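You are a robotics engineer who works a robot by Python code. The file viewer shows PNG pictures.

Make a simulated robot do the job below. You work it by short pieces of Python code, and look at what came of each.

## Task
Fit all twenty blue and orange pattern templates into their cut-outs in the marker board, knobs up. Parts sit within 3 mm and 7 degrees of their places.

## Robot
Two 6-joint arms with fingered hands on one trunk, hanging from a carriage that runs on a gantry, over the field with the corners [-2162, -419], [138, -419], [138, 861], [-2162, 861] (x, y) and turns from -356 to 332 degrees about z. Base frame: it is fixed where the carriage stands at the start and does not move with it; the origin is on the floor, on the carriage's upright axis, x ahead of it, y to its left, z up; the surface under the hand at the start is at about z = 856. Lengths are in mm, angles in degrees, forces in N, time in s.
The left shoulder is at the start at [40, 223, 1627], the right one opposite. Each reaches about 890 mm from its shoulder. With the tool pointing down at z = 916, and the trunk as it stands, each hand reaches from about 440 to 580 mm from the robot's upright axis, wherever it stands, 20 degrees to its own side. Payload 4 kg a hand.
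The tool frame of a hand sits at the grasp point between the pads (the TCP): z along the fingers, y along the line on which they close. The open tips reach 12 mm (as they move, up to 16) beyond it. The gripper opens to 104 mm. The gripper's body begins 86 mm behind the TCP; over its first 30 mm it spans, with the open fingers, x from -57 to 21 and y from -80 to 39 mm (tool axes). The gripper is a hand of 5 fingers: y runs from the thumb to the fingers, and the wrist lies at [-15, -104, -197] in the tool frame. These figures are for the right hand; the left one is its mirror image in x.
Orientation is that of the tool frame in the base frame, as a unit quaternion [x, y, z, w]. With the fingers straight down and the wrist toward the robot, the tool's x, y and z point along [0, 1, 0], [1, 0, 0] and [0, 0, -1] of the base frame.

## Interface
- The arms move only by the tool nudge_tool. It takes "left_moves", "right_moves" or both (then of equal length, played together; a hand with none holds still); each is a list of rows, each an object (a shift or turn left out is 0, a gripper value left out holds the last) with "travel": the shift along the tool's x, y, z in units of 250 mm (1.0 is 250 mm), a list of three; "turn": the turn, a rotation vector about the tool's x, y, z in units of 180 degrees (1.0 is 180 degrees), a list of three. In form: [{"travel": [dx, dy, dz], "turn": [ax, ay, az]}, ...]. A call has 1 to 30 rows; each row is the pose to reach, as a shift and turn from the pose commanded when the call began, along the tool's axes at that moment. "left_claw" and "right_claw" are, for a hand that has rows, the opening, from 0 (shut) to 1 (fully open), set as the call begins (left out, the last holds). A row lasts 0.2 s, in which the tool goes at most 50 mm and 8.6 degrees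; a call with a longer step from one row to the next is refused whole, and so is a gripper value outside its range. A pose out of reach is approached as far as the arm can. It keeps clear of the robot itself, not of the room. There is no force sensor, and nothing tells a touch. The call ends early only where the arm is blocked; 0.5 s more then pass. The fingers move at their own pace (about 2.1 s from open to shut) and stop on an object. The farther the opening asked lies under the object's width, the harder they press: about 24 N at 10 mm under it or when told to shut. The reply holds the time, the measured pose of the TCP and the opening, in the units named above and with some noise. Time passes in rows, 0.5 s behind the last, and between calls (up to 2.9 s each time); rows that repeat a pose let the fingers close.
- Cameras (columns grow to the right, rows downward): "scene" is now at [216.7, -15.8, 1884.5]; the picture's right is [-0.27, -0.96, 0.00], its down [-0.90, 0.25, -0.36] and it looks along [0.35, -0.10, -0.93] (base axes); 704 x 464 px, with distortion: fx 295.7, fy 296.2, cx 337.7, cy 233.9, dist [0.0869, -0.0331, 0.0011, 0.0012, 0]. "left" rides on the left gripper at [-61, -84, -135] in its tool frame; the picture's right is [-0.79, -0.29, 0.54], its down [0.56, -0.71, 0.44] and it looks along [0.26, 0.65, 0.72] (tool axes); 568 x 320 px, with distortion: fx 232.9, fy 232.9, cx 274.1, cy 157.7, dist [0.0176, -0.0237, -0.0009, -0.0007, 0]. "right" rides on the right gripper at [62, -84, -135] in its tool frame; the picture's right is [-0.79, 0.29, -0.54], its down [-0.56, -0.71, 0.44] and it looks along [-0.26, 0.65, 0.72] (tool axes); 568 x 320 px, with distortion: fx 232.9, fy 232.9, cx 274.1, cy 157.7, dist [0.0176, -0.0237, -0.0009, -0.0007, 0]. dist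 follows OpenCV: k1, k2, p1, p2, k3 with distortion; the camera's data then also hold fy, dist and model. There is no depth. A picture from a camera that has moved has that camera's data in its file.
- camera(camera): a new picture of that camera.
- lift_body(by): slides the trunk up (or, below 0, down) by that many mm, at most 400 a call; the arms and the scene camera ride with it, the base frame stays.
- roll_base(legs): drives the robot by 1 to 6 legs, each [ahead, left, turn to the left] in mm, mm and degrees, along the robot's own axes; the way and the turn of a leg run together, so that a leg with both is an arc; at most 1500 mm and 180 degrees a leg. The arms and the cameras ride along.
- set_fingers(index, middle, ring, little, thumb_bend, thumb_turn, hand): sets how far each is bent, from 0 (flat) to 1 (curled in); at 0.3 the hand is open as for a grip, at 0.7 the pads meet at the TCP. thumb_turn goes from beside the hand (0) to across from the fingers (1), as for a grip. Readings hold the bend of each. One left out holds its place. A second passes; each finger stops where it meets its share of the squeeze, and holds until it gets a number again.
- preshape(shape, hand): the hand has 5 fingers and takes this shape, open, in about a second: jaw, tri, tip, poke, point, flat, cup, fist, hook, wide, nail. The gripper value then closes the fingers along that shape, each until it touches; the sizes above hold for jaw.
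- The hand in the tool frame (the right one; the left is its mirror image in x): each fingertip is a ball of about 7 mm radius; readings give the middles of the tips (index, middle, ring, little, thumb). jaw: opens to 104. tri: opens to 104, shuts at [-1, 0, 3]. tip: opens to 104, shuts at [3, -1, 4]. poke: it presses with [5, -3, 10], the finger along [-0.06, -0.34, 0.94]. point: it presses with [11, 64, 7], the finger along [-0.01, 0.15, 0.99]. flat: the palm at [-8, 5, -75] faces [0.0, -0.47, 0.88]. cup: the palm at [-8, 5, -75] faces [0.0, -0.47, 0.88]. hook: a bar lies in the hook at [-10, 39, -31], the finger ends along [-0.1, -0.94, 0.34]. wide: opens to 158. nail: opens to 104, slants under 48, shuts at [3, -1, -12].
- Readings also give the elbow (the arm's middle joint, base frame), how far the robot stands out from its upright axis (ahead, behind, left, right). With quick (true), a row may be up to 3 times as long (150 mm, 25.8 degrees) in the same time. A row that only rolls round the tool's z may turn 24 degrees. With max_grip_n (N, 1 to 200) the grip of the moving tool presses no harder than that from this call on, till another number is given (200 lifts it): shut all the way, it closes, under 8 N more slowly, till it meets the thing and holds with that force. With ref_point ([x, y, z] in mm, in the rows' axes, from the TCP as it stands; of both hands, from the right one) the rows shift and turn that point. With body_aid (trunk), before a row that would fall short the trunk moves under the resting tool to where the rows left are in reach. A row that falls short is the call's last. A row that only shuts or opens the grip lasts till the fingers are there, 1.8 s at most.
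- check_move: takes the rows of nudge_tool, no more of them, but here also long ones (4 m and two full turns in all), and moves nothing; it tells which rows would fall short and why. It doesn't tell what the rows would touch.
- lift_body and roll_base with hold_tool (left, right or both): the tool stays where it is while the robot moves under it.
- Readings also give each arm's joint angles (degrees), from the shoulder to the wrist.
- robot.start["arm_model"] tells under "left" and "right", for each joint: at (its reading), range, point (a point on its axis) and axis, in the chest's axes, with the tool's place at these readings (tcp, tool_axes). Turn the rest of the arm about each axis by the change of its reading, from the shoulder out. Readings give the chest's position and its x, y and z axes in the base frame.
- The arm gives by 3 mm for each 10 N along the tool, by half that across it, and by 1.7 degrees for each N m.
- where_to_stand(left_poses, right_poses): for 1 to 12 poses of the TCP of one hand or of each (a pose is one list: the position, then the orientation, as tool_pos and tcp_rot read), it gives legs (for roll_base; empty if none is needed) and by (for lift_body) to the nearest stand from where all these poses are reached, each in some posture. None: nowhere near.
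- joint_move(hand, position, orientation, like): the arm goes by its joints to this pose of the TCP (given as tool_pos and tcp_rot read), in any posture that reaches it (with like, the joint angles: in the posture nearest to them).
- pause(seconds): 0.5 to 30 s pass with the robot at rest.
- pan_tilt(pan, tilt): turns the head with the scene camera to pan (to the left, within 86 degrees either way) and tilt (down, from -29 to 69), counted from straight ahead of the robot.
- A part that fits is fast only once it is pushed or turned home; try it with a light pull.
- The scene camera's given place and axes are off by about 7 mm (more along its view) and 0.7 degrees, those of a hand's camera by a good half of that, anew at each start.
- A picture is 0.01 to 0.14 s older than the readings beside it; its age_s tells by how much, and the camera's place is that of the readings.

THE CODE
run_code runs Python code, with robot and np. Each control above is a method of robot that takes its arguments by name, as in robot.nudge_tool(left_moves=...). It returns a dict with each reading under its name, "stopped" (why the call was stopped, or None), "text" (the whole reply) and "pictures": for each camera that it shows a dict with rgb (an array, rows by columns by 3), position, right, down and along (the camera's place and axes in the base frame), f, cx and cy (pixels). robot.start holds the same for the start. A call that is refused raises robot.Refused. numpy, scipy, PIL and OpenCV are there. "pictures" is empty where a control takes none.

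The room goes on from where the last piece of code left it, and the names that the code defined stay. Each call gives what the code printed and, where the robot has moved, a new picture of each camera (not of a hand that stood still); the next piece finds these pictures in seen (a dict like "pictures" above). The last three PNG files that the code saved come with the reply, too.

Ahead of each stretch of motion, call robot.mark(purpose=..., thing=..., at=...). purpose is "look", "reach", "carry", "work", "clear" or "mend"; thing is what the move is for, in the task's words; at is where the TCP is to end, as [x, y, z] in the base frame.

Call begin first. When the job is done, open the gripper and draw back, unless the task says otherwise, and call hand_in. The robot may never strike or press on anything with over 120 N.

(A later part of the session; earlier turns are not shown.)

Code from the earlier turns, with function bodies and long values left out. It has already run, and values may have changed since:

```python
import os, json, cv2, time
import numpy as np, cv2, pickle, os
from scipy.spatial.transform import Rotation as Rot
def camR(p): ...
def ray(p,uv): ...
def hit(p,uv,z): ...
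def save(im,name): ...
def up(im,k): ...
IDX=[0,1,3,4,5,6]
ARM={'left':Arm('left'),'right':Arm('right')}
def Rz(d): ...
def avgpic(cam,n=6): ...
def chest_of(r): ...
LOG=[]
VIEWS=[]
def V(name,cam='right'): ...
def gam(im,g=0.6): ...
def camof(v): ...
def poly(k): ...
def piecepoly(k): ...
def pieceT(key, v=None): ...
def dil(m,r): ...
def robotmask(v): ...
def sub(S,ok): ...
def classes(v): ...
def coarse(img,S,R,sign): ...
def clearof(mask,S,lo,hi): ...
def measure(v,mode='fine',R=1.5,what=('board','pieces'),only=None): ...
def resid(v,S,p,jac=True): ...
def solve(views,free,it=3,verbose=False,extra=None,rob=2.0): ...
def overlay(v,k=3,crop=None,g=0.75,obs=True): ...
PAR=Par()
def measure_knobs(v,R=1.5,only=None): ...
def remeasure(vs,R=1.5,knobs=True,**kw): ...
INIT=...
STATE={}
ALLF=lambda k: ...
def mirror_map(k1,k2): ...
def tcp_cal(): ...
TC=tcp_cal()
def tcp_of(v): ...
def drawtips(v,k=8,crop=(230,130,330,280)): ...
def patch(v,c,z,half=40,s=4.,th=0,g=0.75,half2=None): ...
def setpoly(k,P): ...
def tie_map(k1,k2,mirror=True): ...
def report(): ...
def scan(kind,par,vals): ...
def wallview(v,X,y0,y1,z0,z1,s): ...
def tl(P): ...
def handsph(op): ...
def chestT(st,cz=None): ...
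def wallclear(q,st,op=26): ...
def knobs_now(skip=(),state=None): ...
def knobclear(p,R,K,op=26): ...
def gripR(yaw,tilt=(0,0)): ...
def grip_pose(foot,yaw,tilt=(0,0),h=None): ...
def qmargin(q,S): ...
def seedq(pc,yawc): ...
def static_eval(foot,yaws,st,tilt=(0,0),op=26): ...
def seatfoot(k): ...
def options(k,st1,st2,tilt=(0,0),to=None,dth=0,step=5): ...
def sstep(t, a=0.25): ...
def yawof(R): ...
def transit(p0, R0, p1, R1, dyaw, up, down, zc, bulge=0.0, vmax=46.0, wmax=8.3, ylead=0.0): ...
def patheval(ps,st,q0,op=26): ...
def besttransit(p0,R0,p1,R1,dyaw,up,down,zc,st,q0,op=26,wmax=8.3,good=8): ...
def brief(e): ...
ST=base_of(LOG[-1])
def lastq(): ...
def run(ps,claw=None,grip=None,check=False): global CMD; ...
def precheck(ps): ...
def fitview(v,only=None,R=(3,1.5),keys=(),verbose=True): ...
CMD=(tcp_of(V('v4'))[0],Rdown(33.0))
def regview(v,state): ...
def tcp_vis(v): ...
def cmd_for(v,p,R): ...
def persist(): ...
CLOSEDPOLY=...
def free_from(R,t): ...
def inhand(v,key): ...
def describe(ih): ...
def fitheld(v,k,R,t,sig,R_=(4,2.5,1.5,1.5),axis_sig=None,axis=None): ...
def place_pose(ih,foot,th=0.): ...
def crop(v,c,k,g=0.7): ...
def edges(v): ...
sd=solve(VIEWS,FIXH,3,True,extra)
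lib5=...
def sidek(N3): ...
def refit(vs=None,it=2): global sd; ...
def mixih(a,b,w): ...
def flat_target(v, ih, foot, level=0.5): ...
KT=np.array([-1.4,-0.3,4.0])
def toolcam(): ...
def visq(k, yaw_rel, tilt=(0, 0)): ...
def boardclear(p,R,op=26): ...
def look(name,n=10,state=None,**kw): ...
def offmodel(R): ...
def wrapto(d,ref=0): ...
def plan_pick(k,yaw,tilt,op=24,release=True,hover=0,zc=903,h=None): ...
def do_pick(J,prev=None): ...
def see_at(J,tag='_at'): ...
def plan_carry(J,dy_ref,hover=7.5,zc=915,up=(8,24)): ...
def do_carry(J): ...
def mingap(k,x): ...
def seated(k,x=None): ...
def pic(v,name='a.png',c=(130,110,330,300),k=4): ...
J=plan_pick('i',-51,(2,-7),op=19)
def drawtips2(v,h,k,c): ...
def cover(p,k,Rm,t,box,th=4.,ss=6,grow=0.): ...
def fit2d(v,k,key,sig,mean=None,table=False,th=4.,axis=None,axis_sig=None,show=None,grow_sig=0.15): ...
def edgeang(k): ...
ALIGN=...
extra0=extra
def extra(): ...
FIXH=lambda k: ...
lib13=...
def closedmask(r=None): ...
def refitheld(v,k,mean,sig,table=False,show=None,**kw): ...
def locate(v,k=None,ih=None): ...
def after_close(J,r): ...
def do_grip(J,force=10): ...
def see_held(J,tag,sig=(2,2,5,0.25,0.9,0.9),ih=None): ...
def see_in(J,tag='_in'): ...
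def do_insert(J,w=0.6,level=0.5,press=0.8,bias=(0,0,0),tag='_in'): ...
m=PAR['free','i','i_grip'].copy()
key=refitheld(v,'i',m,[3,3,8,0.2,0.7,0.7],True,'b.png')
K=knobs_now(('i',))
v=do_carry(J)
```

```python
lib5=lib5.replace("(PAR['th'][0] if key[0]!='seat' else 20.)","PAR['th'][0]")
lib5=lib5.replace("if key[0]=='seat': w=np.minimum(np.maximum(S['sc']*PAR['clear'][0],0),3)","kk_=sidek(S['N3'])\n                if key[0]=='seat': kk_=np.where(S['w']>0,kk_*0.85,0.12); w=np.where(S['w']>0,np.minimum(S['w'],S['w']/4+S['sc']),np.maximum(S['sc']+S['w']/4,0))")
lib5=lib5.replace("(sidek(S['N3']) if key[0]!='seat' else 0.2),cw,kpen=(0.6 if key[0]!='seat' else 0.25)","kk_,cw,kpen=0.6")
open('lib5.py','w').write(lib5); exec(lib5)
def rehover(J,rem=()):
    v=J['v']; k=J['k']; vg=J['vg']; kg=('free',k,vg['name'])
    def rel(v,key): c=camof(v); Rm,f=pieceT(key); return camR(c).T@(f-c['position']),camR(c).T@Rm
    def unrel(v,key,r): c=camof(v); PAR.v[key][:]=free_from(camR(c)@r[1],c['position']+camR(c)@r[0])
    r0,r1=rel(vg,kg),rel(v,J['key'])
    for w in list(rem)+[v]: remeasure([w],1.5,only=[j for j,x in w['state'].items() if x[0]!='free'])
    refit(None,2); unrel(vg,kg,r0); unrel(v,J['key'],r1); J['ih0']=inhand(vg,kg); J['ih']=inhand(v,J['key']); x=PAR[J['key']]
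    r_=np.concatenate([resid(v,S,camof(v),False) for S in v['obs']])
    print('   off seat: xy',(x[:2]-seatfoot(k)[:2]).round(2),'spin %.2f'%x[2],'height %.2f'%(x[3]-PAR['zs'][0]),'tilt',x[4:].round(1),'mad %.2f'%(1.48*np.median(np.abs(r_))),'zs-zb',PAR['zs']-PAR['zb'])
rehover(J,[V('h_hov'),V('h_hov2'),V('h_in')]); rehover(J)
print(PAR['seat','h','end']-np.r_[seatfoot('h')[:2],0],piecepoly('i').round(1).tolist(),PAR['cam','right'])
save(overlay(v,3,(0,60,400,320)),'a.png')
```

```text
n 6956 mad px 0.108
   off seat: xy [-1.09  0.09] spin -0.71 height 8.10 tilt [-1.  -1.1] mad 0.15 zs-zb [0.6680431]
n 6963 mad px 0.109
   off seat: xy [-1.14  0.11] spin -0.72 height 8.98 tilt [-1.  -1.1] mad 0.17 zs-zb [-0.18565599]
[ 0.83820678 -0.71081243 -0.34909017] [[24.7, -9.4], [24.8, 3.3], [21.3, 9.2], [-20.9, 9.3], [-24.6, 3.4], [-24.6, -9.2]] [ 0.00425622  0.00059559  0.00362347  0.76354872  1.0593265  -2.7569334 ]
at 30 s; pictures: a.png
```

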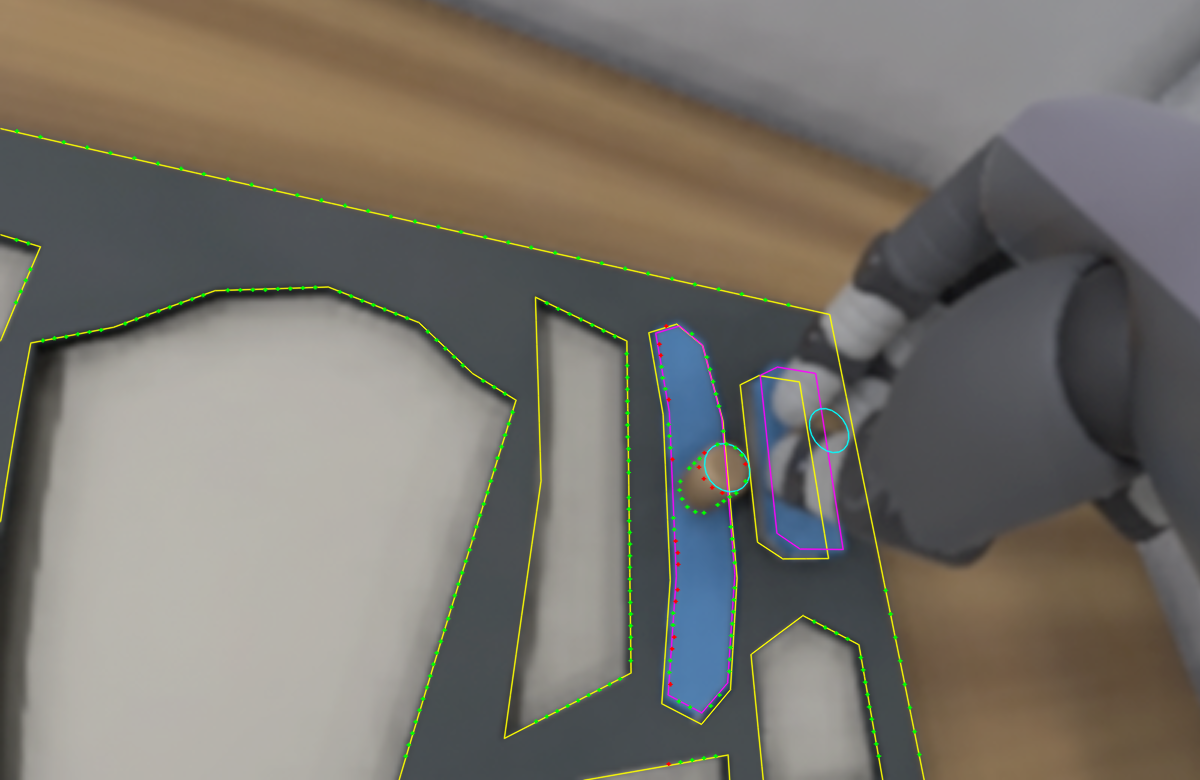

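```python
lib5=lib5.replace("S['co']=co\n            S.update(o=o,se=se,kind='piece'","S['co']=co\n                if key[0]=='seat': ok&=~((S['w']>-0.3)&(sidek(S['N3'])>0.3)); se=se+0.1\n            S.update(o=o,se=se,kind='piece'")
open('lib5.py','w').write(lib5); exec(lib5)
FIXH=lambda k:(ALLF(k) or k=='phi') and k[0]!='free' and k!='zs'
def refit(vs=None,it=2):
    global sd
    if vs: remeasure(vs,1.5)
    for w in VIEWS: w['obs']=[S for S in w['obs'] if S.get('key',('',))[0]!='free']
    for i in range(it):
        PAR.v['zs'][:]=PAR['zb']+0.75; sd=solve(VIEWS,FIXH,1,i==it-1,extra)
    PAR.v['zs'][:]=PAR['zb']+0.75
rehover(J); rehover(J); print(PAR['seat','h','end']-np.r_[seatfoot('h')[:2],0])
v=do_insert(J,w=0.6,level=0.4); pic(v,c=(200,150,320,280),k=6)
```

```text
n 6934 mad px 0.109
   off seat: xy [-1.16  0.09] spin -0.72 height 8.07 tilt [-1.  -1.1] mad 0.16 zs-zb [0.75]
n 6938 mad px 0.108
   off seat: xy [-1.16  0.08] spin -0.73 height 8.08 tilt [-1.  -1.1] mad 0.16 zs-zb [0.75]
[ 0.22208628  0.20979294 -0.27090403]
correction [ 1.   -0.23 -8.02] [0.35 0.28 0.57]
tips [[6.7, 9.0, 4.1], [-10.1, 10.8, 4.3], [0.6, -8.4, 2.9]]
i_in t 31.7 tcp [ 574.34 -541.06  874.32] yaw -26.22 err [-0.09 -0.71 -0.39] [ 0.11 -0.05 -0.14] read-cam [1.  0.7 0.2] open 3.7 cz 1489.4
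fit2d i [ 574.69 -544.68    1.22  858.88   -0.49   -1.19] grow 0.28 sd [0.16 0.23 0.46 0.27 0.74 0.54] px 659 rms 2.2 
   foot [-3.81  0.92 16.15] axis@tips [-3.34  2.04] tilt(x,y) [2.18 5.26] spin 62.54
(226, 0.18) hand over target [ 0.35 -0.14 -0.55] | template: xy [-0.26 -0.02] spin 1.22 over board top 0.32 tilt [-0.5 -1.2] gap 0.42
at 32 s; pictures: scene, right, b.png, a.png
```

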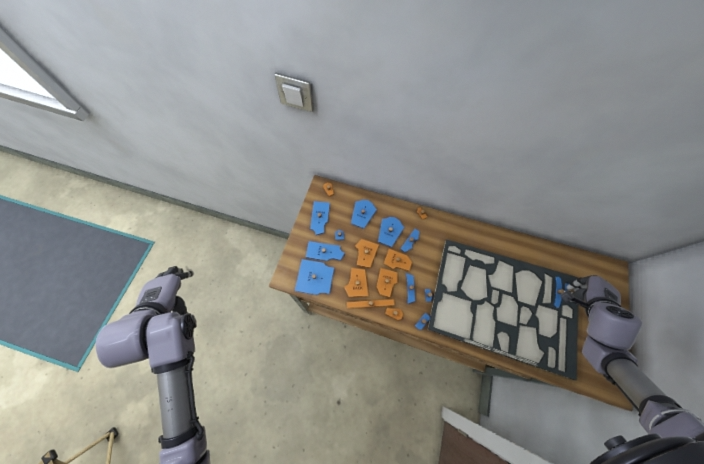

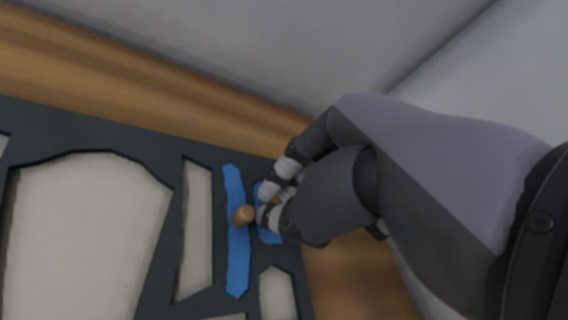

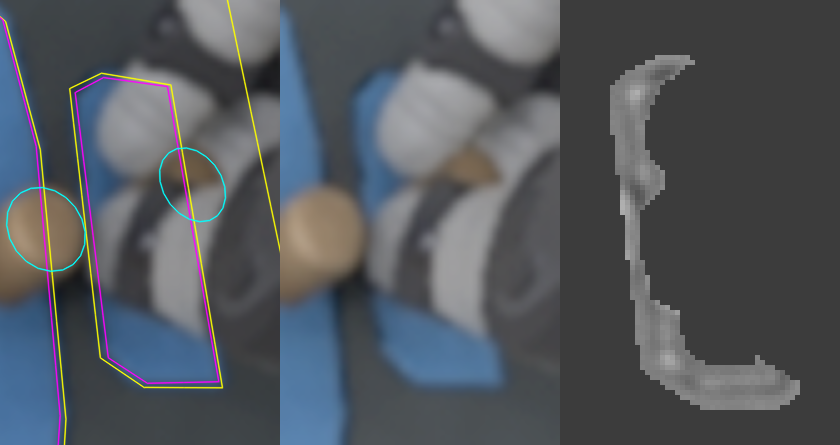

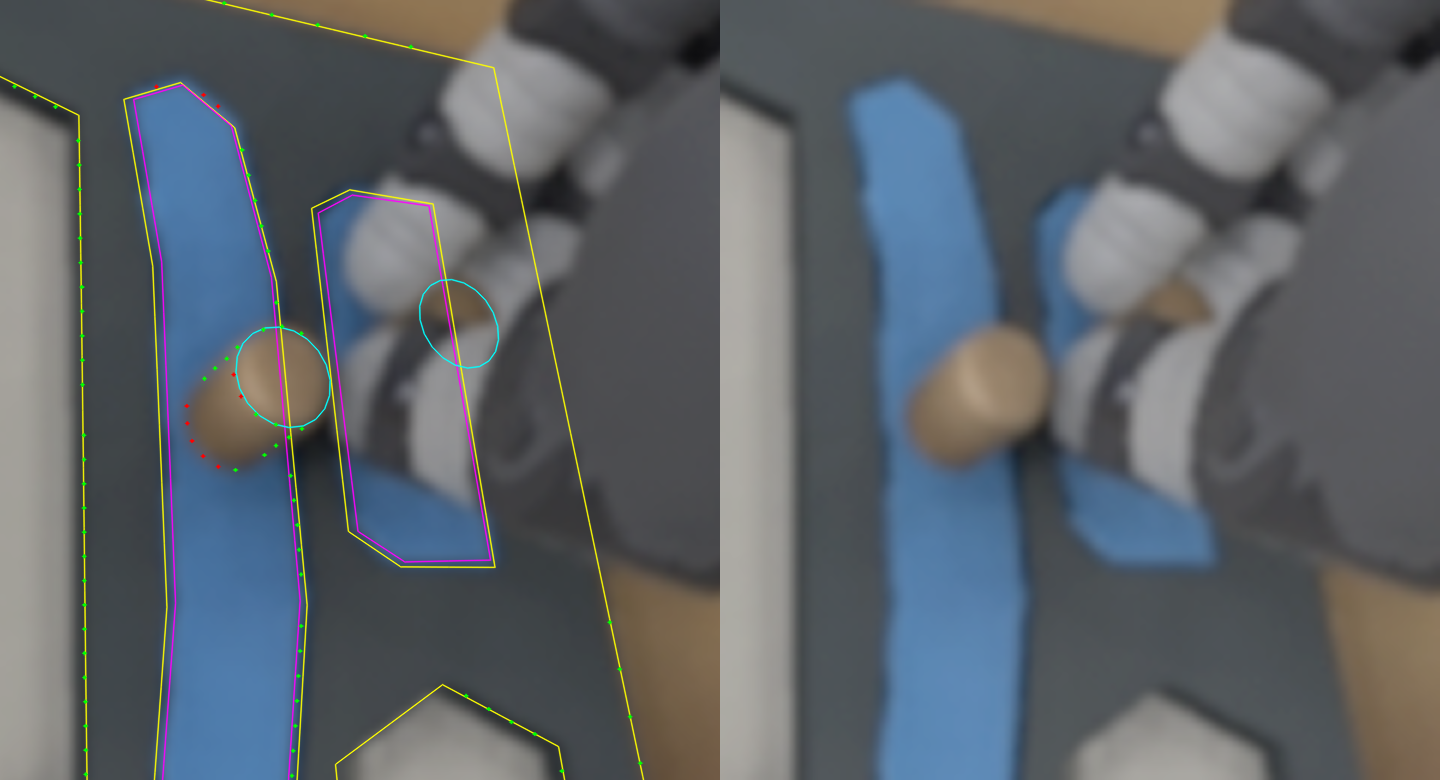

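```python
seated('i',J['x'][:3]); print(PAR['zt'],PAR['zb'],PAR['cam','right'],PAR['clear'])
KT=np.array([-2.0,0.0,4.0]); KGRIP=11.0
_hs=handsph
def handsph(op):
    d=(op-31)/2.; return np.vstack([_hs(op),[(0.5+x,-27.5-0.95*d,10.8,2.2) for x in(-3,0,3)]])
HS={o:handsph(o) for o in range(5,32)}
def grip_pose(foot,yaw,tilt=(0,0),h=None):
    R=gripR(yaw,tilt); hh=(KGRIP+max(0,-tilt[1])*0.1) if h is None else h
    return np.array(foot,float)+[0,0,hh]-R@KT,R
for tl_ in[(0,0),(0,-5)]:
    o=sorted(options('a',ST,ST,tl_,step=10),key=lambda x:x[1]); print(tl_,[(x[1],x[0],x[7],visq('a',x[1]-PAR[STATE['a']][2],tl_)[1]) for x in o])
for k in 'bdlns':
    o=sorted(options(k,ST,ST,step=10),key=lambda x:x[1]); print(k,[(x[1],x[0],visq(k,x[1]-PAR[STATE[k]][2])[0]) for x in o])
t0=time.time()
REM='gtroefjcqpmk'; yaws=np.arange(-150,181,10.)
STS=[(bx,by,H) for H in(0,15,33,50) for bx in(-70,-25,20,65,110) for by in range(-250,451,50)]
TILT={k:(0,0) for k in INIT}; TILT['k']=(12,0); TILT['m']=(8,0)
def kc_pick(k): K=knobs_now((k,)); f=pieceT(STATE[k])[1]; return np.array([min(knobclear(*grip_pose(f,y,TILT[k]),K,19)*3,boardclear(*grip_pose(f,y,TILT[k]),19)*4+6) for y in yaws])
def deltas(k):
    th=PAR[STATE[k]][2]; ds=[wrapto(-th)]
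    if k=='o': ds.append(wrapto(180-th))
    return ds+[d-360*np.sign(d) for d in ds if abs(d)>140]
ALLK=np.array([seatfoot(j) for j in INIT]); FE={}
for k in REM+'abdlns':
    f1=pieceT(STATE[k])[1]; f2=seatfoot(k); K=ALLK[[j!=k for j in INIT]]; c1=kc_pick(k)
    M1=np.array([np.minimum(np.minimum(*static_eval(f1,yaws,s,TILT[k])[:2])+0,c1) for s in STS]); FE[k]=[M1,{}]
    for d in deltas(k):
        c2=np.array([knobclear(*grip_pose(f2,y+d,TILT[k]),K,19)*4 for y in yaws])
        FE[k][1][d]=np.array([np.minimum(np.minimum(*static_eval(f2,yaws+d,s,TILT[k])[:2]),c2) for s in STS])
print(time.time()-t0)
for k in FE:
    M1,D=FE[k]; best=[]
    for d,M2 in D.items():
        m=np.minimum(M1,M2); i,j=np.unravel_index(m.argmax(),m.shape); best.append((round(d),round(m.max()),STS[i],yaws[j],int((m.max(1)>12).sum())))
    print(k,best)
```

```text
[849.88147447] [858.55999598] [ 0.00425358  0.00093604  0.00388663 -0.1547957   1.88436386 -1.36195262] [0.96183239]
(0, 0) [(-110.0, -4.1, -1.4, 7), (-100.0, -4.1, -1.4, 7), (-90.0, -4.1, -1.4, 6), (-80.0, -4.1, -1.4, 6), (-70.0, -4.1, -1.4, 6), (-50.0, -4.1, -1.4, 5), (-40.0, -4.1, -1.4, 4), (-30.0, -3.7, -1.2, 4), (-20.0, 0.1, 0.0, 4), (-10.0, 8.7, 2.9, 2), (0.0, 16.2, 7.2, 0), (10.0, 21.2, 12.5, 0), (20.0, 27.0, 12.7, 2), (30.0, 17.8, 5.9, 3), (40.0, -0.6, -0.2, 4), (50.0, -13.2, -4.4, 6)]
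(0, -5) [(-110.0, 5.6, 2.7, 7), (-100.0, 2.5, 2.7, 7), (-90.0, 0.0, 2.7, 6), (-30.0, 2.0, 2.8, 4), (-20.0, 5.6, 3.8, 4), (-10.0, 10.1, 6.1, 2), (0.0, 15.0, 9.8, 1), (10.0, 18.9, 14.6, 1), (20.0, 21.5, 13.2, 2), (30.0, 16.4, 6.6, 3), (40.0, 2.0, 0.7, 4)]
b [(-50.0, 6.8, 0.15), (-40.0, 7.9, 0.16), (-30.0, 9.5, 0.19), (-20.0, 11.8, 0.33), (-10.0, 14.5, 0.34), (0.0, 17.7, 0.35), (10.0, 21.5, 0.36), (20.0, 25.9, 0.4), (30.0, 30.9, 0.44), (40.0, 36.2, 0.44), (50.0, 38.3, 0.5), (60.0, 35.2, 0.54), (70.0, 31.4, 0.58), (80.0, 28.1, 0.6), (90.0, 24.8, 0.21), (100.0, 21.7, 0.17), (110.0, 19.6, 0.16), (120.0, 19.5, 0.16), (130.0, 9.6, 0.18)]
d [(50.0, 6.6, 0.15), (60.0, 9.6, 0.13), (70.0, 13.3, 0.13), (80.0, 17.8, 0.13), (90.0, 22.8, 0.13), (100.0, 27.1, 0.12), (110.0, 17.4, 0.12), (120.0, 1.9, 0.13)]
l [(50.0, 7.4, 0.29), (60.0, 11.2, 0.25), (70.0, 14.5, 0.22), (80.0, 18.6, 0.17), (90.0, 23.6, 0.16), (100.0, 29.2, 0.16), (110.0, 31.0, 0.16), (120.0, 27.9, 0.16), (130.0, 21.8, 0.15), (140.0, 16.2, 0.15), (150.0, 11.2, 0.14), (160.0, 7.1, 0.14)]
n [(0.0, 0.7, 0.13), (10.0, 4.3, 0.13), (20.0, 8.6, 0.14), (30.0, 13.8, 0.14), (40.0, 19.5, 0.15), (50.0, 17.8, 0.16), (60.0, 15.8, 0.17), (70.0, 5.6, 0.17)]
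s [(60.0, 4.6, 0.2), (70.0, 9.4, 0.13), (80.0, 13.4, 0.13), (90.0, 16.4, 0.13), (100.0, 18.4, 0.13), (110.0, 19.2, 0.13), (120.0, 16.4, 0.13), (130.0, 13.7, 0.13), (140.0, 11.2, 0.13), (150.0, 8.9, 0.14), (160.0, 7.0, 0.14)]
124.49442648887634
g [(-16, 18, (-70, -150, 50), np.float64(-10.0), 18)]
t [(28, 16, (20, 50, 15), np.float64(10.0), 4)]
r [(102, 15, (20, 250, 15), np.float64(-100.0), 3)]
o [(68, 2, (-70, 100, 33), np.float64(-110.0), 0), (-112, 27, (-70, 50, 33), np.float64(50.0), 28)]
e [(-20, 22, (-70, 100, 50), np.float64(-30.0), 21)]
f [(4, 21, (-25, 100, 50), np.float64(-70.0), 14)]
j [(-21, 14, (-70, 0, 50), np.float64(-40.0), 2)]
c [(-13, 30, (-70, 200, 50), np.float64(-60.0), 42)]
q [(81, 10, (-70, 200, 33), np.float64(-120.0), 0)]
p [(82, 11, (-70, 400, 15), np.float64(-130.0), 0)]
m [(-48, 6, (65, 250, 33), np.float64(-60.0), 0)]
k [(135, 7, (110, 100, 15), np.float64(-70.0), 0)]
a [(74, 28, (110, 50, 15), np.float64(20.0), 43)]
b [(-71, 38, (20, -50, 33), np.float64(50.0), 142)]
d [(-175, 37, (110, 250, 15), np.float64(80.0), 105), (185, 22, (-25, -100, 50), np.float64(-60.0), 5)]
l [(178, 4, (-25, 150, 15), np.float64(-150.0), 0), (-182, 38, (65, 150, 15), np.float64(90.0), 103)]
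n [(-87, 37, (-70, 0, 33), np.float64(30.0), 76)]
s [(-179, 40, (65, 200, 15), np.float64(80.0), 64), (181, -14, (-70, -100, 33), np.float64(-40.0), 0)]
at 32 s; pictures: none, as the robot has not moved
```

```python
PAR.prior['cam','right']=(PAR['cam','right'].copy(),np.array([1e-5]*3+[0.005]*3))
TCF=TC
def tcp_cal(): return TCF
for n,k,old in[('h_grip','h',175.05),('i_grip','i',-24.6)]:
    w=V(n); key=('free',k,n); t,R=tcp_vis(w); f2=t+R@KT; f2[2]=PAR['zt'][0]+4; m=free_from(Rz(old),f2); refitheld(w,k,m,[3,3,8,0.2,0.7,0.7],True)
for n in('h_at','h_grip','i_at','i_at2','i_grip'): print(n,(tcp_vis(V(n))[0][2]-PAR['zt']-4).round(2))
for n in('h_in','i_in'): print(n,(tcp_vis(V(n))[0][2]-PAR['zb']).round(2))
for w in VIEWS:
    if 'cmd' in w: print(w['name'],(tcp_vis(w)[0]-w['cmd'][0]).round(2),(tcp_vis(w)[0]-tcp_of(w)[0]).round(2))
cov={}
for i,s in enumerate(STS):
    cov[s]={k:round(max(np.minimum(FE[k][0][i],M2[i]).max() for M2 in FE[k][1].values())) for k in FE}
top=sorted(STS,key=lambda s:-sum((m>=12)*(2 if k in REM else 0.6) for k,m in cov[s].items()))
for s in top[:14]: print(s,{k:m for k,m in cov[s].items() if m>=9})
for k in 'trj': print(k,[(s,{j:m for j,m in cov[s].items() if m>=11}) for s in STS if cov[s][k]>=12])
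```

```text
fit2d h [ 611.02 -153.04  175.56  854.11   -0.4     0.42] grow 0.18 sd [0.1  0.13 0.29 0.18 0.44 0.49] px 1009 rms 2.8 
   foot [-2.15 -0.62 15.84] axis@tips [-2.18 -0.52] tilt(x,y) [-0.15  0.5 ] spin -3.56
fit2d i [ 684.43 -237.71  -24.67  853.94   -0.53   -0.24] grow 0.40 sd [0.07 0.2  0.36 0.19 0.56 0.53] px 730 rms 2.4 
   foot [-3.42  1.66 16.51] axis@tips [-2.93  3.1 ] tilt(x,y) [2.23 6.53] spin 63.58
h_at [16.46]
h_grip [16.08]
i_at [16.4]
i_at2 [16.68]
i_grip [16.35]
h_in [17.06]
i_in [16.4]
h_pre [-1.45  1.08 -0.84] [-0.55 -0.6  -0.08]
h_at [-1.32  0.58 -0.75] [-0.86  0.09 -0.67]
h_hov [-1.61 -0.94  0.06] [-0.45 -0.6  -0.41]
h_hov2 [-1.41 -1.44 -0.11] [-1.47 -1.65 -0.02]
i_grip [-0.59 -0.43  0.13] [-0.27  0.18  0.24]
i_hov [-1.09 -0.13  0.01] [-1.23  0.29 -0.08]
i_in [-0.82 -0.27  0.25] [-0.72  0.44  0.64]
(20, 50, 33) {'g': 14, 'o': 12, 'f': 15, 'c': 12, 'a': 20, 'b': 36, 'd': 29, 'l': 34, 'n': 25, 's': 20}
(-70, 0, 50) {'o': 15, 'e': 12, 'j': 14, 'c': 19, 'b': 34, 'd': 22, 'l': 24, 'n': 26}
(-25, 50, 50) {'o': 12, 'f': 18, 'j': 14, 'c': 16, 'b': 36, 'd': 25, 'n': 22}
(-25, 100, 50) {'o': 17, 'e': 16, 'f': 21, 'c': 17, 'b': 32, 'd': 22, 'n': 20}
(110, 150, 15) {'g': 12, 'o': 18, 'e': 12, 'a': 21, 'b': 38, 'd': 36, 'l': 38, 'n': 29, 's': 25}
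(-25, 0, 33) {'g': 14, 'o': 15, 'e': 14, 'a': 20, 'b': 35, 'd': 23, 'l': 30, 'n': 28, 's': 30}
(-70, 0, 33) {'g': 14, 'o': 22, 'e': 12, 'a': 9, 'b': 32, 'd': 21, 'l': 31, 'n': 37, 's': 35}
(-25, 100, 33) {'o': 25, 'f': 14, 'c': 21, 'a': 9, 'b': 34, 'd': 26, 'l': 35, 'n': 31, 's': 29}
(-70, 50, 50) {'o': 20, 'e': 16, 'f': 9, 'c': 23, 'b': 30, 'd': 20, 'l': 19, 'n': 23}
(-70, -50, 33) {'g': 14, 'o': 17, 'e': 11, 'a': 12, 'b': 32, 'd': 18, 'l': 30, 'n': 31, 's': 27}
(-25, 50, 33) {'g': 13, 'o': 20, 'f': 9, 'c': 11, 'a': 12, 'b': 35, 'd': 26, 'l': 35, 'n': 34, 's': 27}
(20, 150, 50) {'e': 14, 'f': 18, 'c': 18, 'b': 27, 'n': 15}
(-70, 100, 33) {'o': 22, 'e': 9, 'c': 15, 'b': 27, 'd': 18, 'l': 35, 'n': 23, 's': 35}
(20, 150, 33) {'o': 20, 'f': 16, 'b': 35, 'd': 30, 'l': 29, 'n': 26, 's': 23}
t [((65, 50, 0), {'t': 15}), ((65, 100, 0), {'t': 13, 'b': 17, 'n': 11}), ((-70, 0, 15), {'t': 16, 'b': 15, 'l': 15, 'n': 19}), ((20, 50, 15), {'t': 16, 'a': 15, 'b': 33, 'd': 22, 'l': 22, 'n': 21})]
r [((-70, 250, 0), {'r': 12}), ((-25, 300, 0), {'r': 13}), ((20, 250, 15), {'r': 15, 'b': 21, 'd': 17, 'l': 30, 's': 28})]
j [((-70, 0, 50), {'o': 15, 'e': 12, 'j': 14, 'c': 19, 'b': 34, 'd': 22, 'l': 24, 'n': 26}), ((-25, 50, 50), {'o': 12, 'f': 18, 'j': 14, 'c': 16, 'b': 36, 'd': 25, 'n': 22})]
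at 32 s; pictures: none, as the robot has not moved
```

```python
def handsph(op):
    d=(op-31)/2.; return np.vstack([_hs(op),[(0.5+x,-27.5-0.95*d,11.5,2.2) for x in(-3,0,3)]])
HS={o:handsph(o) for o in range(5,32)}; KT=np.array([-2.1,0.0,4.0]); KGRIP=11.2
def see_at(J,tag='_at'):
    k=J['k']; v=look(k+tag); v['mask']=closedmask()|robotmask(v); vk=('view',v['name'],'right'); PAR.v[vk][3:]=camR(v).T@(CMD[0]+offmodel(CMD[1])-tcp_of(v)[0])
    old=PAR[STATE[k]].copy(); n=locate(v); refit(None,2); remeasure([v],1.5); refit(None,1)
    foot=pieceT(STATE[k])[1]; J['pg'],J['Rg']=grip_pose(foot,J['yaw'],J['tilt'],J['h']); t,R=tcp_vis(v)
    print(n,'template moved by',(PAR[STATE[k]]-old).round(2),'hand off by (tool)',(R.T@(t-J['pg'])).round(2),'vis-cmd',(t-CMD[0]).round(2)); J['v']=v
    return v
J=plan_pick('n',42,(0,0),op=18)
v=do_pick(J,'i'); save(overlay(v,3,(0,0,400,320)),'a.png')
```

```text
n orange FRONT (2) dyaw 68 {'score': 3.4, 'm': 3.4, 'w': 111.1, 'dq': 15.5, 'n': 18, 'b': (0, 0)} knobs 2.7 board 106.7 vis (0.16, 44)
n_at t 36.6 tcp [516.59 -53.02 868.17] yaw 42.21 err [ 0.82  3.39 -1.2 ] [-0.15  0.13  0.21] read-cam [-0.9 -3.4  0.8] open 20.0 cz 1489.3
n 7700 mad px 0.112
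n 7701 mad px 0.11
(536, 0.21) template moved by [ 0.    0.03 -0.22] hand off by (tool) [1.03 2.45 1.01] vis-cmd [ 0.19  3.05 -1.49]
at 37 s; pictures: scene, right, a.png
```

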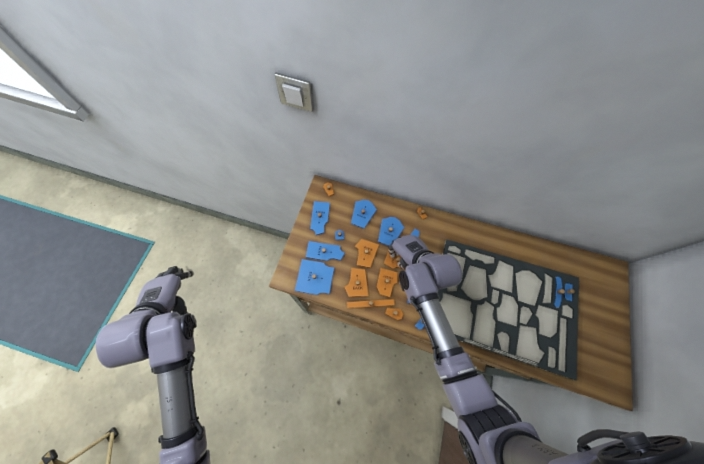

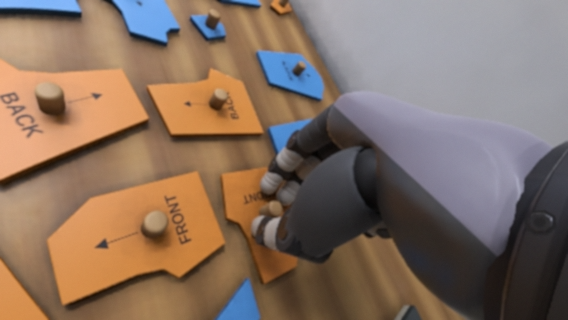

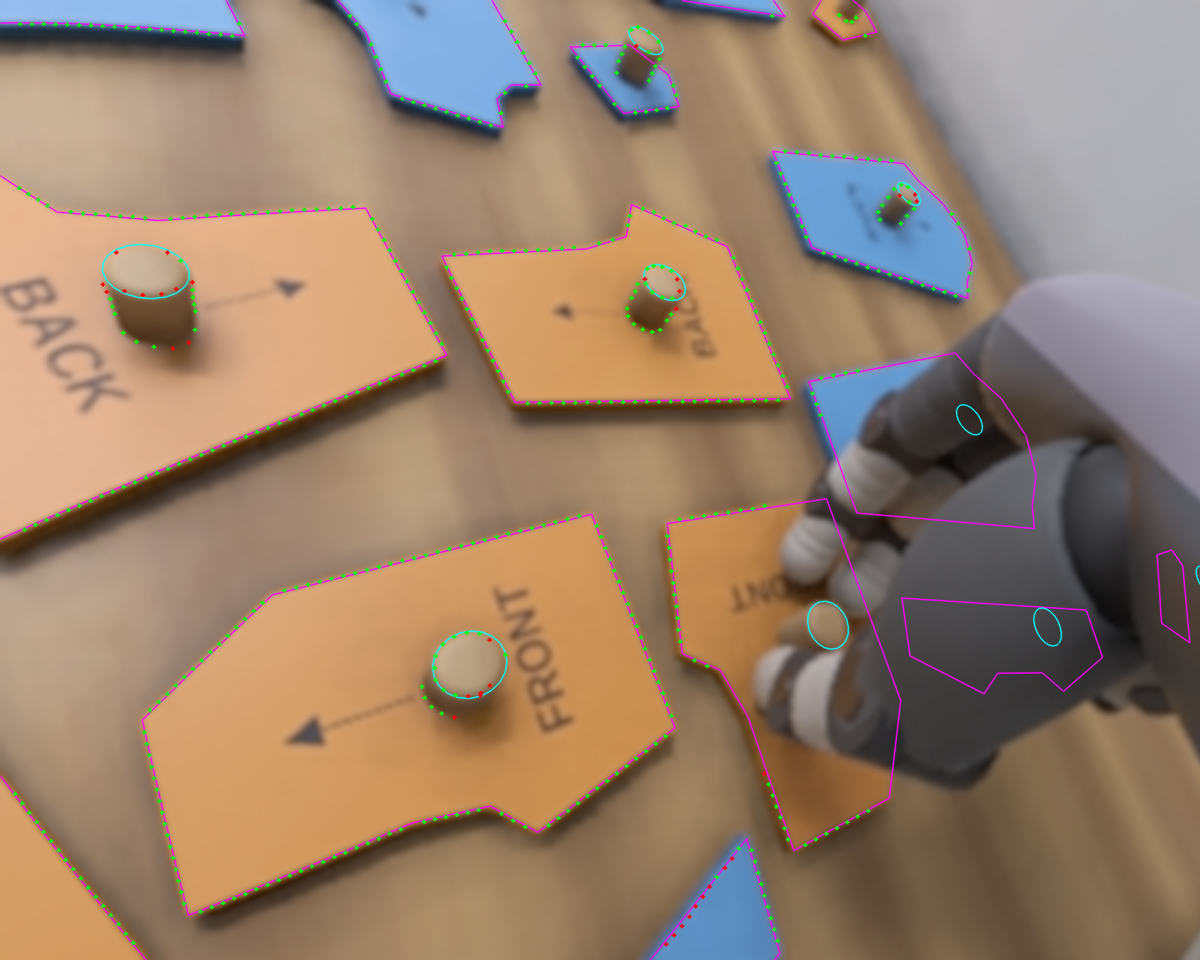

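```python
v=do_grip(J); plan_carry(J,-86)
```

```text
tips [[6.1, 8.5, 4.3], [-10.1, 6.2, 4.5], [-0.5, -12.3, 1.9]] open 4.6
n_grip t 37.9 tcp [513.9  -57.88 870.02] yaw 42.05 err [-0.75  0.94 -0.37] [-0.22  0.1   0.05] read-cam [ 1.2 -0.1  0.9] open 4.6 cz 1489.3
located (505, 0.09)
held n [514.   -58.48  83.85 853.83   0.47  -0.  ] sd [0.1  0.04 0.12 0.11 0.23 0.34] n 47 rms 0.50 | scene n 505 mad 0.09 
   foot [-1.   -1.76 15.84] axis@tips [-1.08 -1.87] tilt(x,y) [-0.39 -0.53] spin 48.22
fit2d n [514.16 -58.58  84.01 853.57   1.06  -0.22] grow 0.25 sd [0.13 0.05 0.12 0.16 0.23 0.3 ] px 2006 rms 4.0 
   foot [-1.17 -1.71 16.1 ] axis@tips [-1.32 -1.94] tilt(x,y) [-0.68 -1.09] spin 48.06
   shift on closing [-2.08 -1.25] spin -2.4 vis-cmd [ 0.03  2.31 -0.73]
n dyaw -84.0 to yaw -42 {'score': 11.3, 'm': 11.3, 'w': 126.4, 'dq': 14.4, 'n': 17, 'b': (0, 0)} knobs at seat 47.9
at 38 s; pictures: scene, right, b.png
```

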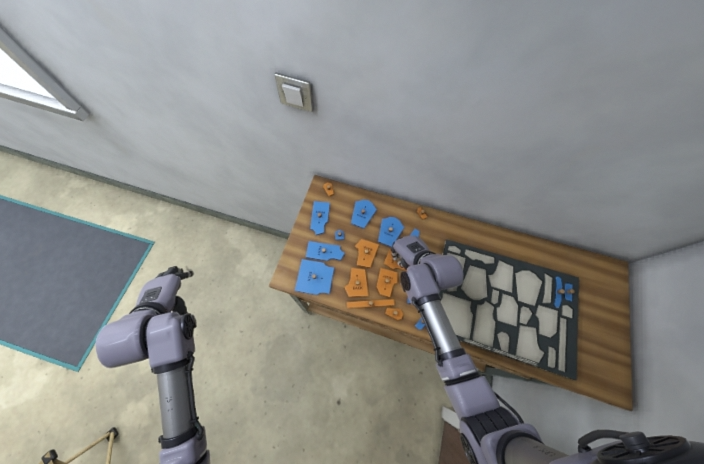

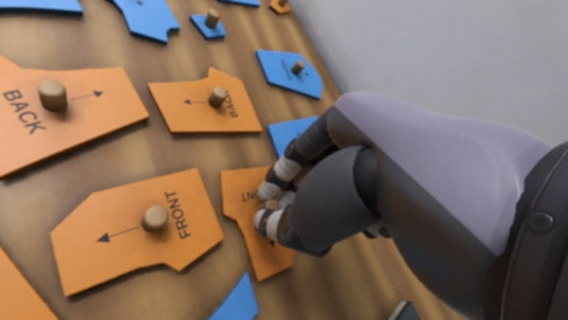

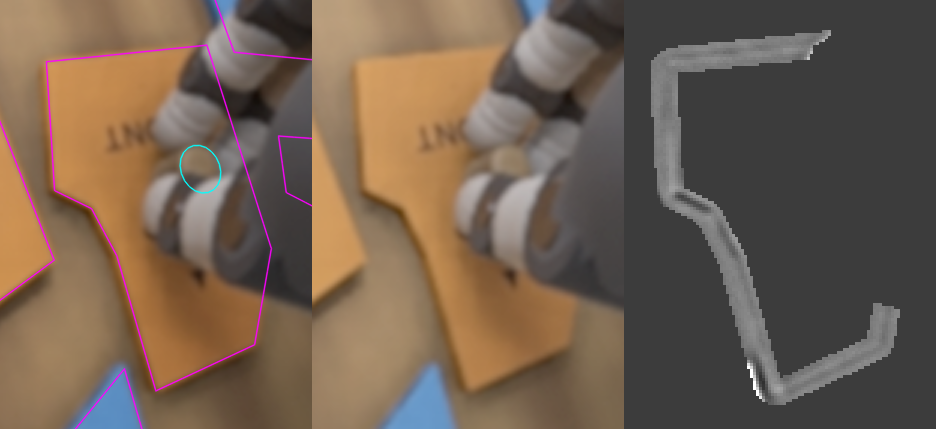

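```python
v=do_carry(J); save(overlay(v,3,(0,0,400,320)),'a.png')
```

```text
t: 41.1
left_tool_pos: [217.3, 435.1, 992.4]
left_tcp_rot: [0.477, 0.879, -0.001, 0.0]
left_opening: 103.8
left_shape: jaw
left_bend: [0.3, 0.3, 0.3, 0.3, 0.3, 0.98]
left_fingertips: [[-11.7, 57.9, 2.6], [10.0, 58.9, 4.1], [31.1, 59.2, 0.0], [55.0, 55.1, -18.0], [0.3, -59.7, 2.2]]
left_joint angles: [-9.3, 6.2, 0.0, 112.6, 4.7, -66.2, 2.6]
left_elbow: [-112.1, 177.0, 1146.9]
right_tool_pos: [483.9, -433.4, 914.4]
right_tcp_rot: [0.869, 0.494, 0.002, -0.003]
right_opening: 5.0
right_shape: tri
right_bend: [0.7, 0.7, 1.0, 1.0, 0.66, 1.0]
right_fingertips: [[6.1, 8.5, 4.3], [-10.1, 6.2, 4.5], [-27.0, -3.8, -66.3], [-43.5, -7.2, -71.2], [0.2, -11.1, 1.3]]
right_joint angles: [-49.8, 44.6, 0.0, 97.8, -13.1, -46.0, 109.0]
right_elbow: [164.5, -510.8, 1309.4]
right joints allow a turn about the tool's z of: [110.0, -30.0]
trunk travel left (down, up): [-663.0, 137.0]
robot x, y, heading: [23.4, -51.5, 33.1]
stands out: [506.0, 208.0, 362.0, 626.0]
chest position: [19.6, -49.0, 1489.9]
chest axes: [[0.8384, 0.5451, 0.0009], [-0.5451, 0.8384, 0.0011], [-0.0001, -0.0014, 1.0]]
head pan, tilt: [-15.6, 68.8]
stopped in row 14 (right hand): the arm was blocked; the commanded pose is now the measured one
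Traceback (most recent call last):
  File "code52", line 2, in <module>
    v=do_carry(J); save(overlay(v,3,(0,0,400,320)),'a.png')
RuntimeError: stopped or off: stopped in row 14 (right hand): the arm was blocked; the commanded pose is now the measured one [ 8.09048601 60.6986193  31.07222574]
at 41 s; pictures: scene, right
```

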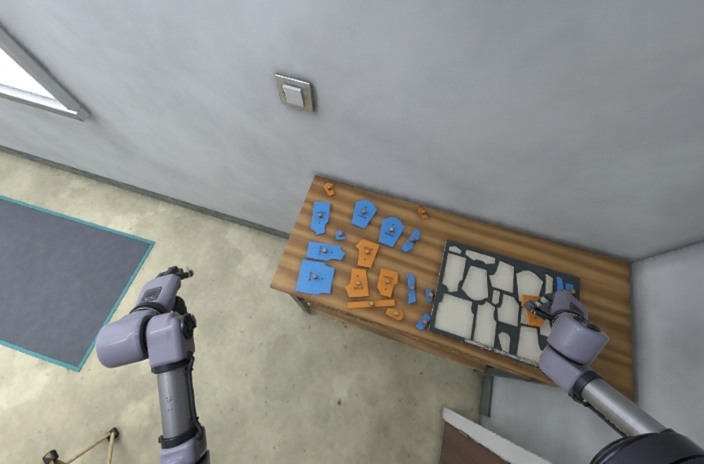

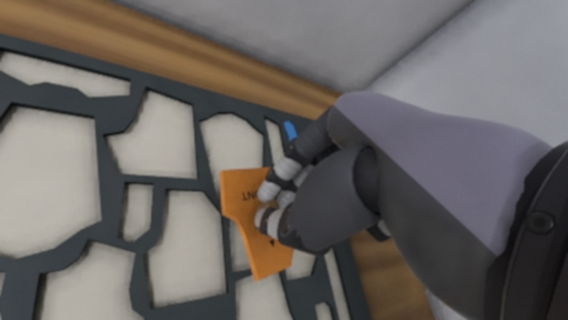

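```python
print(np.array([np.r_[p,yawof(R),q] for (p,R),q in zip(J['ps'],J['e']['Q'])]).round(0))
c,C=chestT(ST)
for q in list(J['e']['Q'][10:])+[lastq()]: print((c+ARM['right'].fk(q)[2][1:4]@C.T).round().tolist())
for n in('start','v2','v3','v4'): print(n,camof(V(n,'scene'))['position'].round())
save(np.vstack([np.hstack([gam(V(n,'scene')['rgb'],0.8) for n in ns]) for ns in(('v1','v2'),('v3','v4'))]),'a.png')
save(up(gam(V('v2','scene')['rgb'][250:464,400:704],0.8),4),'b.png')
```

```text
[[ 515.  -59.  878.   42.  -11.    4.   95.   11.  -47.  -12.]
 [ 515.  -59.  894.   42.  -11.    4.   98.   11.  -50.  -11.]
 [ 514.  -68.  910.   40.  -13.    5.  102.   10.  -52.   -8.]
 [ 511.  -95.  915.   35.  -16.    8.  104.    7.  -51.   -0.]
 [ 508. -135.  915.   27.  -21.   11.  106.    4.  -48.   12.]
 [ 504. -176.  915.   19.  -25.   16.  106.   -1.  -46.   25.]
 [ 501. -216.  915.   12.  -30.   20.  106.   -5.  -44.   39.]
 [ 497. -256.  915.    4.  -34.   24.  105.   -9.  -43.   54.]
 [ 493. -297.  915.   -4.  -38.   29.  104.  -13.  -43.   68.]
 [ 490. -337.  915.  -12.  -42.   34.  103.  -15.  -44.   81.]
 [ 486. -377.  915.  -19.  -45.   38.  101.  -15.  -45.   93.]
 [ 483. -418.  915.  -27.  -49.   43.   99.  -14.  -46.  105.]
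 [ 479. -457.  915.  -35.  -52.   46.   97.  -12.  -46.  114.]
 [ 477. -485.  912.  -40.  -53.   48.   94.  -10.  -46.  119.]
 [ 476. -494.  902.  -42.  -51.   47.   91.  -10.  -45.  119.]
 [ 476. -494.  889.  -42.  -48.   44.   88.  -11.  -44.  116.]
 [ 476. -494.  883.  -42.  -47.   42.   87.  -11.  -43.  115.]]
[[175.0, -214.0, 1490.0], [148.0, -486.0, 1278.0], [207.0, -455.0, 1199.0]]
[[175.0, -214.0, 1490.0], [159.0, -502.0, 1299.0], [214.0, -478.0, 1216.0]]
[[175.0, -214.0, 1490.0], [171.0, -515.0, 1319.0], [223.0, -497.0, 1231.0]]
[[175.0, -214.0, 1490.0], [177.0, -519.0, 1326.0], [227.0, -507.0, 1237.0]]
[[175.0, -214.0, 1490.0], [173.0, -513.0, 1317.0], [224.0, -504.0, 1227.0]]
[[175.0, -214.0, 1490.0], [167.0, -503.0, 1301.0], [219.0, -497.0, 1212.0]]
[[175.0, -214.0, 1490.0], [164.0, -498.0, 1294.0], [217.0, -493.0, 1205.0]]
[[175.0, -214.0, 1490.0], [166.0, -508.0, 1309.0], [220.0, -487.0, 1223.0]]
start [ 214.  -22. 1886.]
v2 [ 214.  -22. 1749.]
v3 [ 223.   12. 1749.]
v4 [ 212.   48. 1749.]
at 41 s; pictures: a.png, b.png
```

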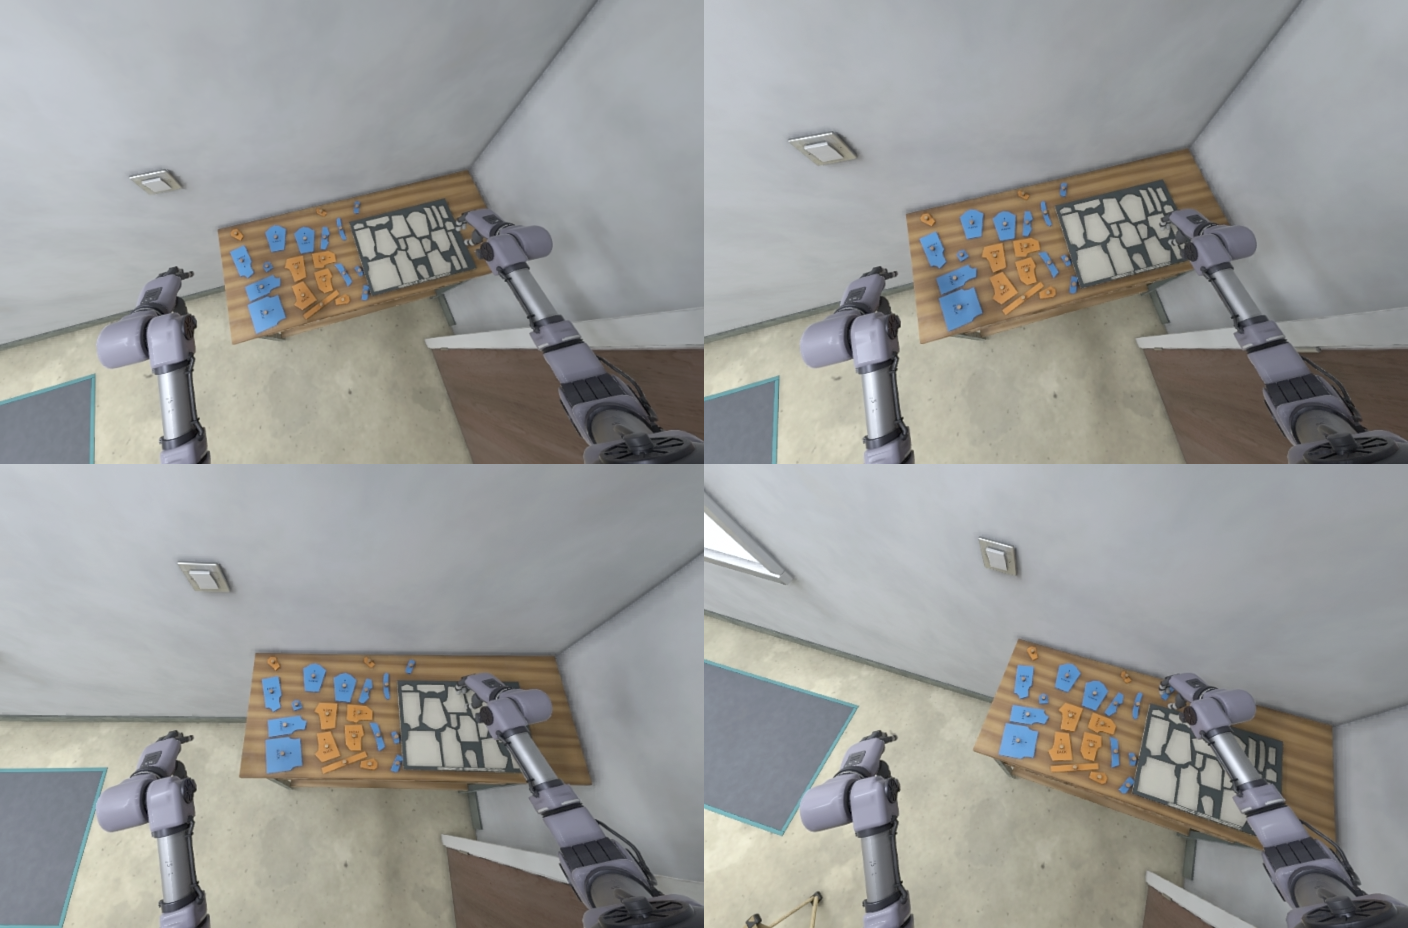

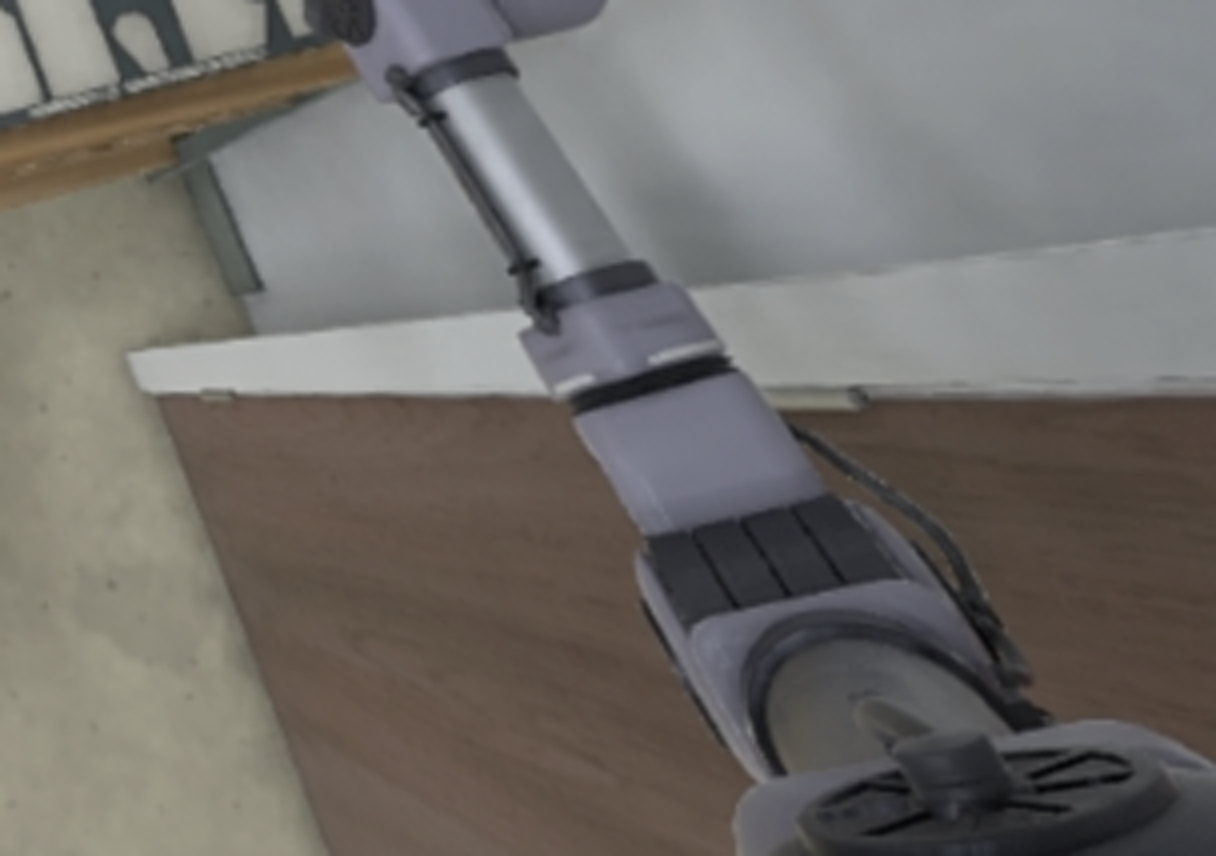

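```python
p=camof(V('v2','scene'))
z4=lambda a,b:(400+(a+.5)/4-.5,250+(b+.5)/4-.5)
for n,(a,b) in [('frame corner',(128,355)),('frame/door',(150,392)),('door bottom',(165,410)),('door bottom far',(325,850)),('wall floor',(255,333)),('skirting',(235,295))]: print(n,hit(p,z4(a,b),0).round())
for Y in(-540,-560,-580):
    out=[]
    for a,b in[(500,310),(800,280),(1210,229),(500,397),(1210,395),(820,400),(215,396)]:
        d=ray(p,z4(a,b)); out.append((p['position']+d*(Y-p['position'][1])/d[1]).round().tolist())
    print(Y,out)
p4=camof(V('v4','scene')); p3=camof(V('v3','scene'))
print(hit(p4,(443,407),0).round(),hit(p4,(440,420),0).round(),hit(p3,(443,371),0).round(),hit(p3,(444,382),0).round(),hit(p3,(455,460),0).round())
for r in LOG[-12:]:
    c,C=chest_of(r); P=c+ARM['right'].fk(np.array(r['right_joint angles'])[IDX])[2][2]@C.T; print(r['t'],r['right_elbow'],P.round(),r['stands out'])
pn,_=avgpic('scene',3); save(up(gam(pn['rgb'][250:464,400:704],0.8),4),'b.png')
```

```text
frame corner [ 129. -548.    0.]
frame/door [  78. -558.    0.]
door bottom [  53. -569.    0.]
door bottom far [-431. -559.    0.]
wall floor [ 112. -726.    0.]
skirting [ 165. -721.    0.]
-540 [[137.0, -540.0, 876.0], [136.0, -540.0, 1122.0], [137.0, -540.0, 1301.0], [80.0, -540.0, 827.0], [81.0, -540.0, 1267.0], [80.0, -540.0, 1093.0], [79.0, -540.0, 284.0]]
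-560 [[134.0, -560.0, 842.0], [133.0, -560.0, 1098.0], [134.0, -560.0, 1284.0], [75.0, -560.0, 791.0], [76.0, -560.0, 1248.0], [75.0, -560.0, 1068.0], [73.0, -560.0, 228.0]]
-580 [[131.0, -580.0, 809.0], [130.0, -580.0, 1073.0], [132.0, -580.0, 1267.0], [70.0, -580.0, 756.0], [70.0, -580.0, 1230.0], [69.0, -580.0, 1043.0], [68.0, -580.0, 171.0]]
[ 128. -549.    0.] [  69. -544.    0.] [ 126. -556.    0.] [  75. -554.    0.] [-247. -560.    0.]
13.3 [321.0, -313.4, 1193.8] [ 319. -313. 1192.] [505.0, 94.0, 360.0, 555.0]
19.4 [271.2, -412.9, 1226.9] [ 273. -414. 1226.] [505.0, 94.0, 360.0, 735.0]
20.2 [277.1, -402.1, 1220.1] [ 276. -405. 1221.] [505.0, 94.0, 360.0, 735.0]
21.1 [274.9, -401.8, 1216.8] [ 278. -400. 1218.] [505.0, 94.0, 360.0, 734.0]
25.4 [307.8, -215.0, 1174.5] [ 311. -216. 1173.] [521.0, 94.0, 360.0, 570.0]
26.0 [309.4, -218.4, 1172.1] [ 310. -219. 1171.] [519.0, 94.0, 360.0, 570.0]
27.2 [306.2, -218.5, 1170.2] [ 308. -220. 1170.] [517.0, 94.0, 360.0, 564.0]
30.5 [215.5, -480.9, 1274.7] [ 217. -481. 1273.] [505.0, 151.0, 360.0, 764.0]
31.7 [216.4, -474.5, 1264.3] [ 219. -474. 1265.] [505.0, 144.0, 360.0, 765.0]
36.6 [160.1, -246.2, 1146.6] [ 164. -247. 1146.] [505.0, 94.0, 360.0, 346.0]
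37.9 [160.5, -251.1, 1147.9] [ 162. -251. 1146.] [505.0, 94.0, 360.0, 348.0]
41.1 [164.5, -510.8, 1309.4] [ 166. -508. 1308.] [506.0, 208.0, 362.0, 626.0]
at 41 s; pictures: b.png
```

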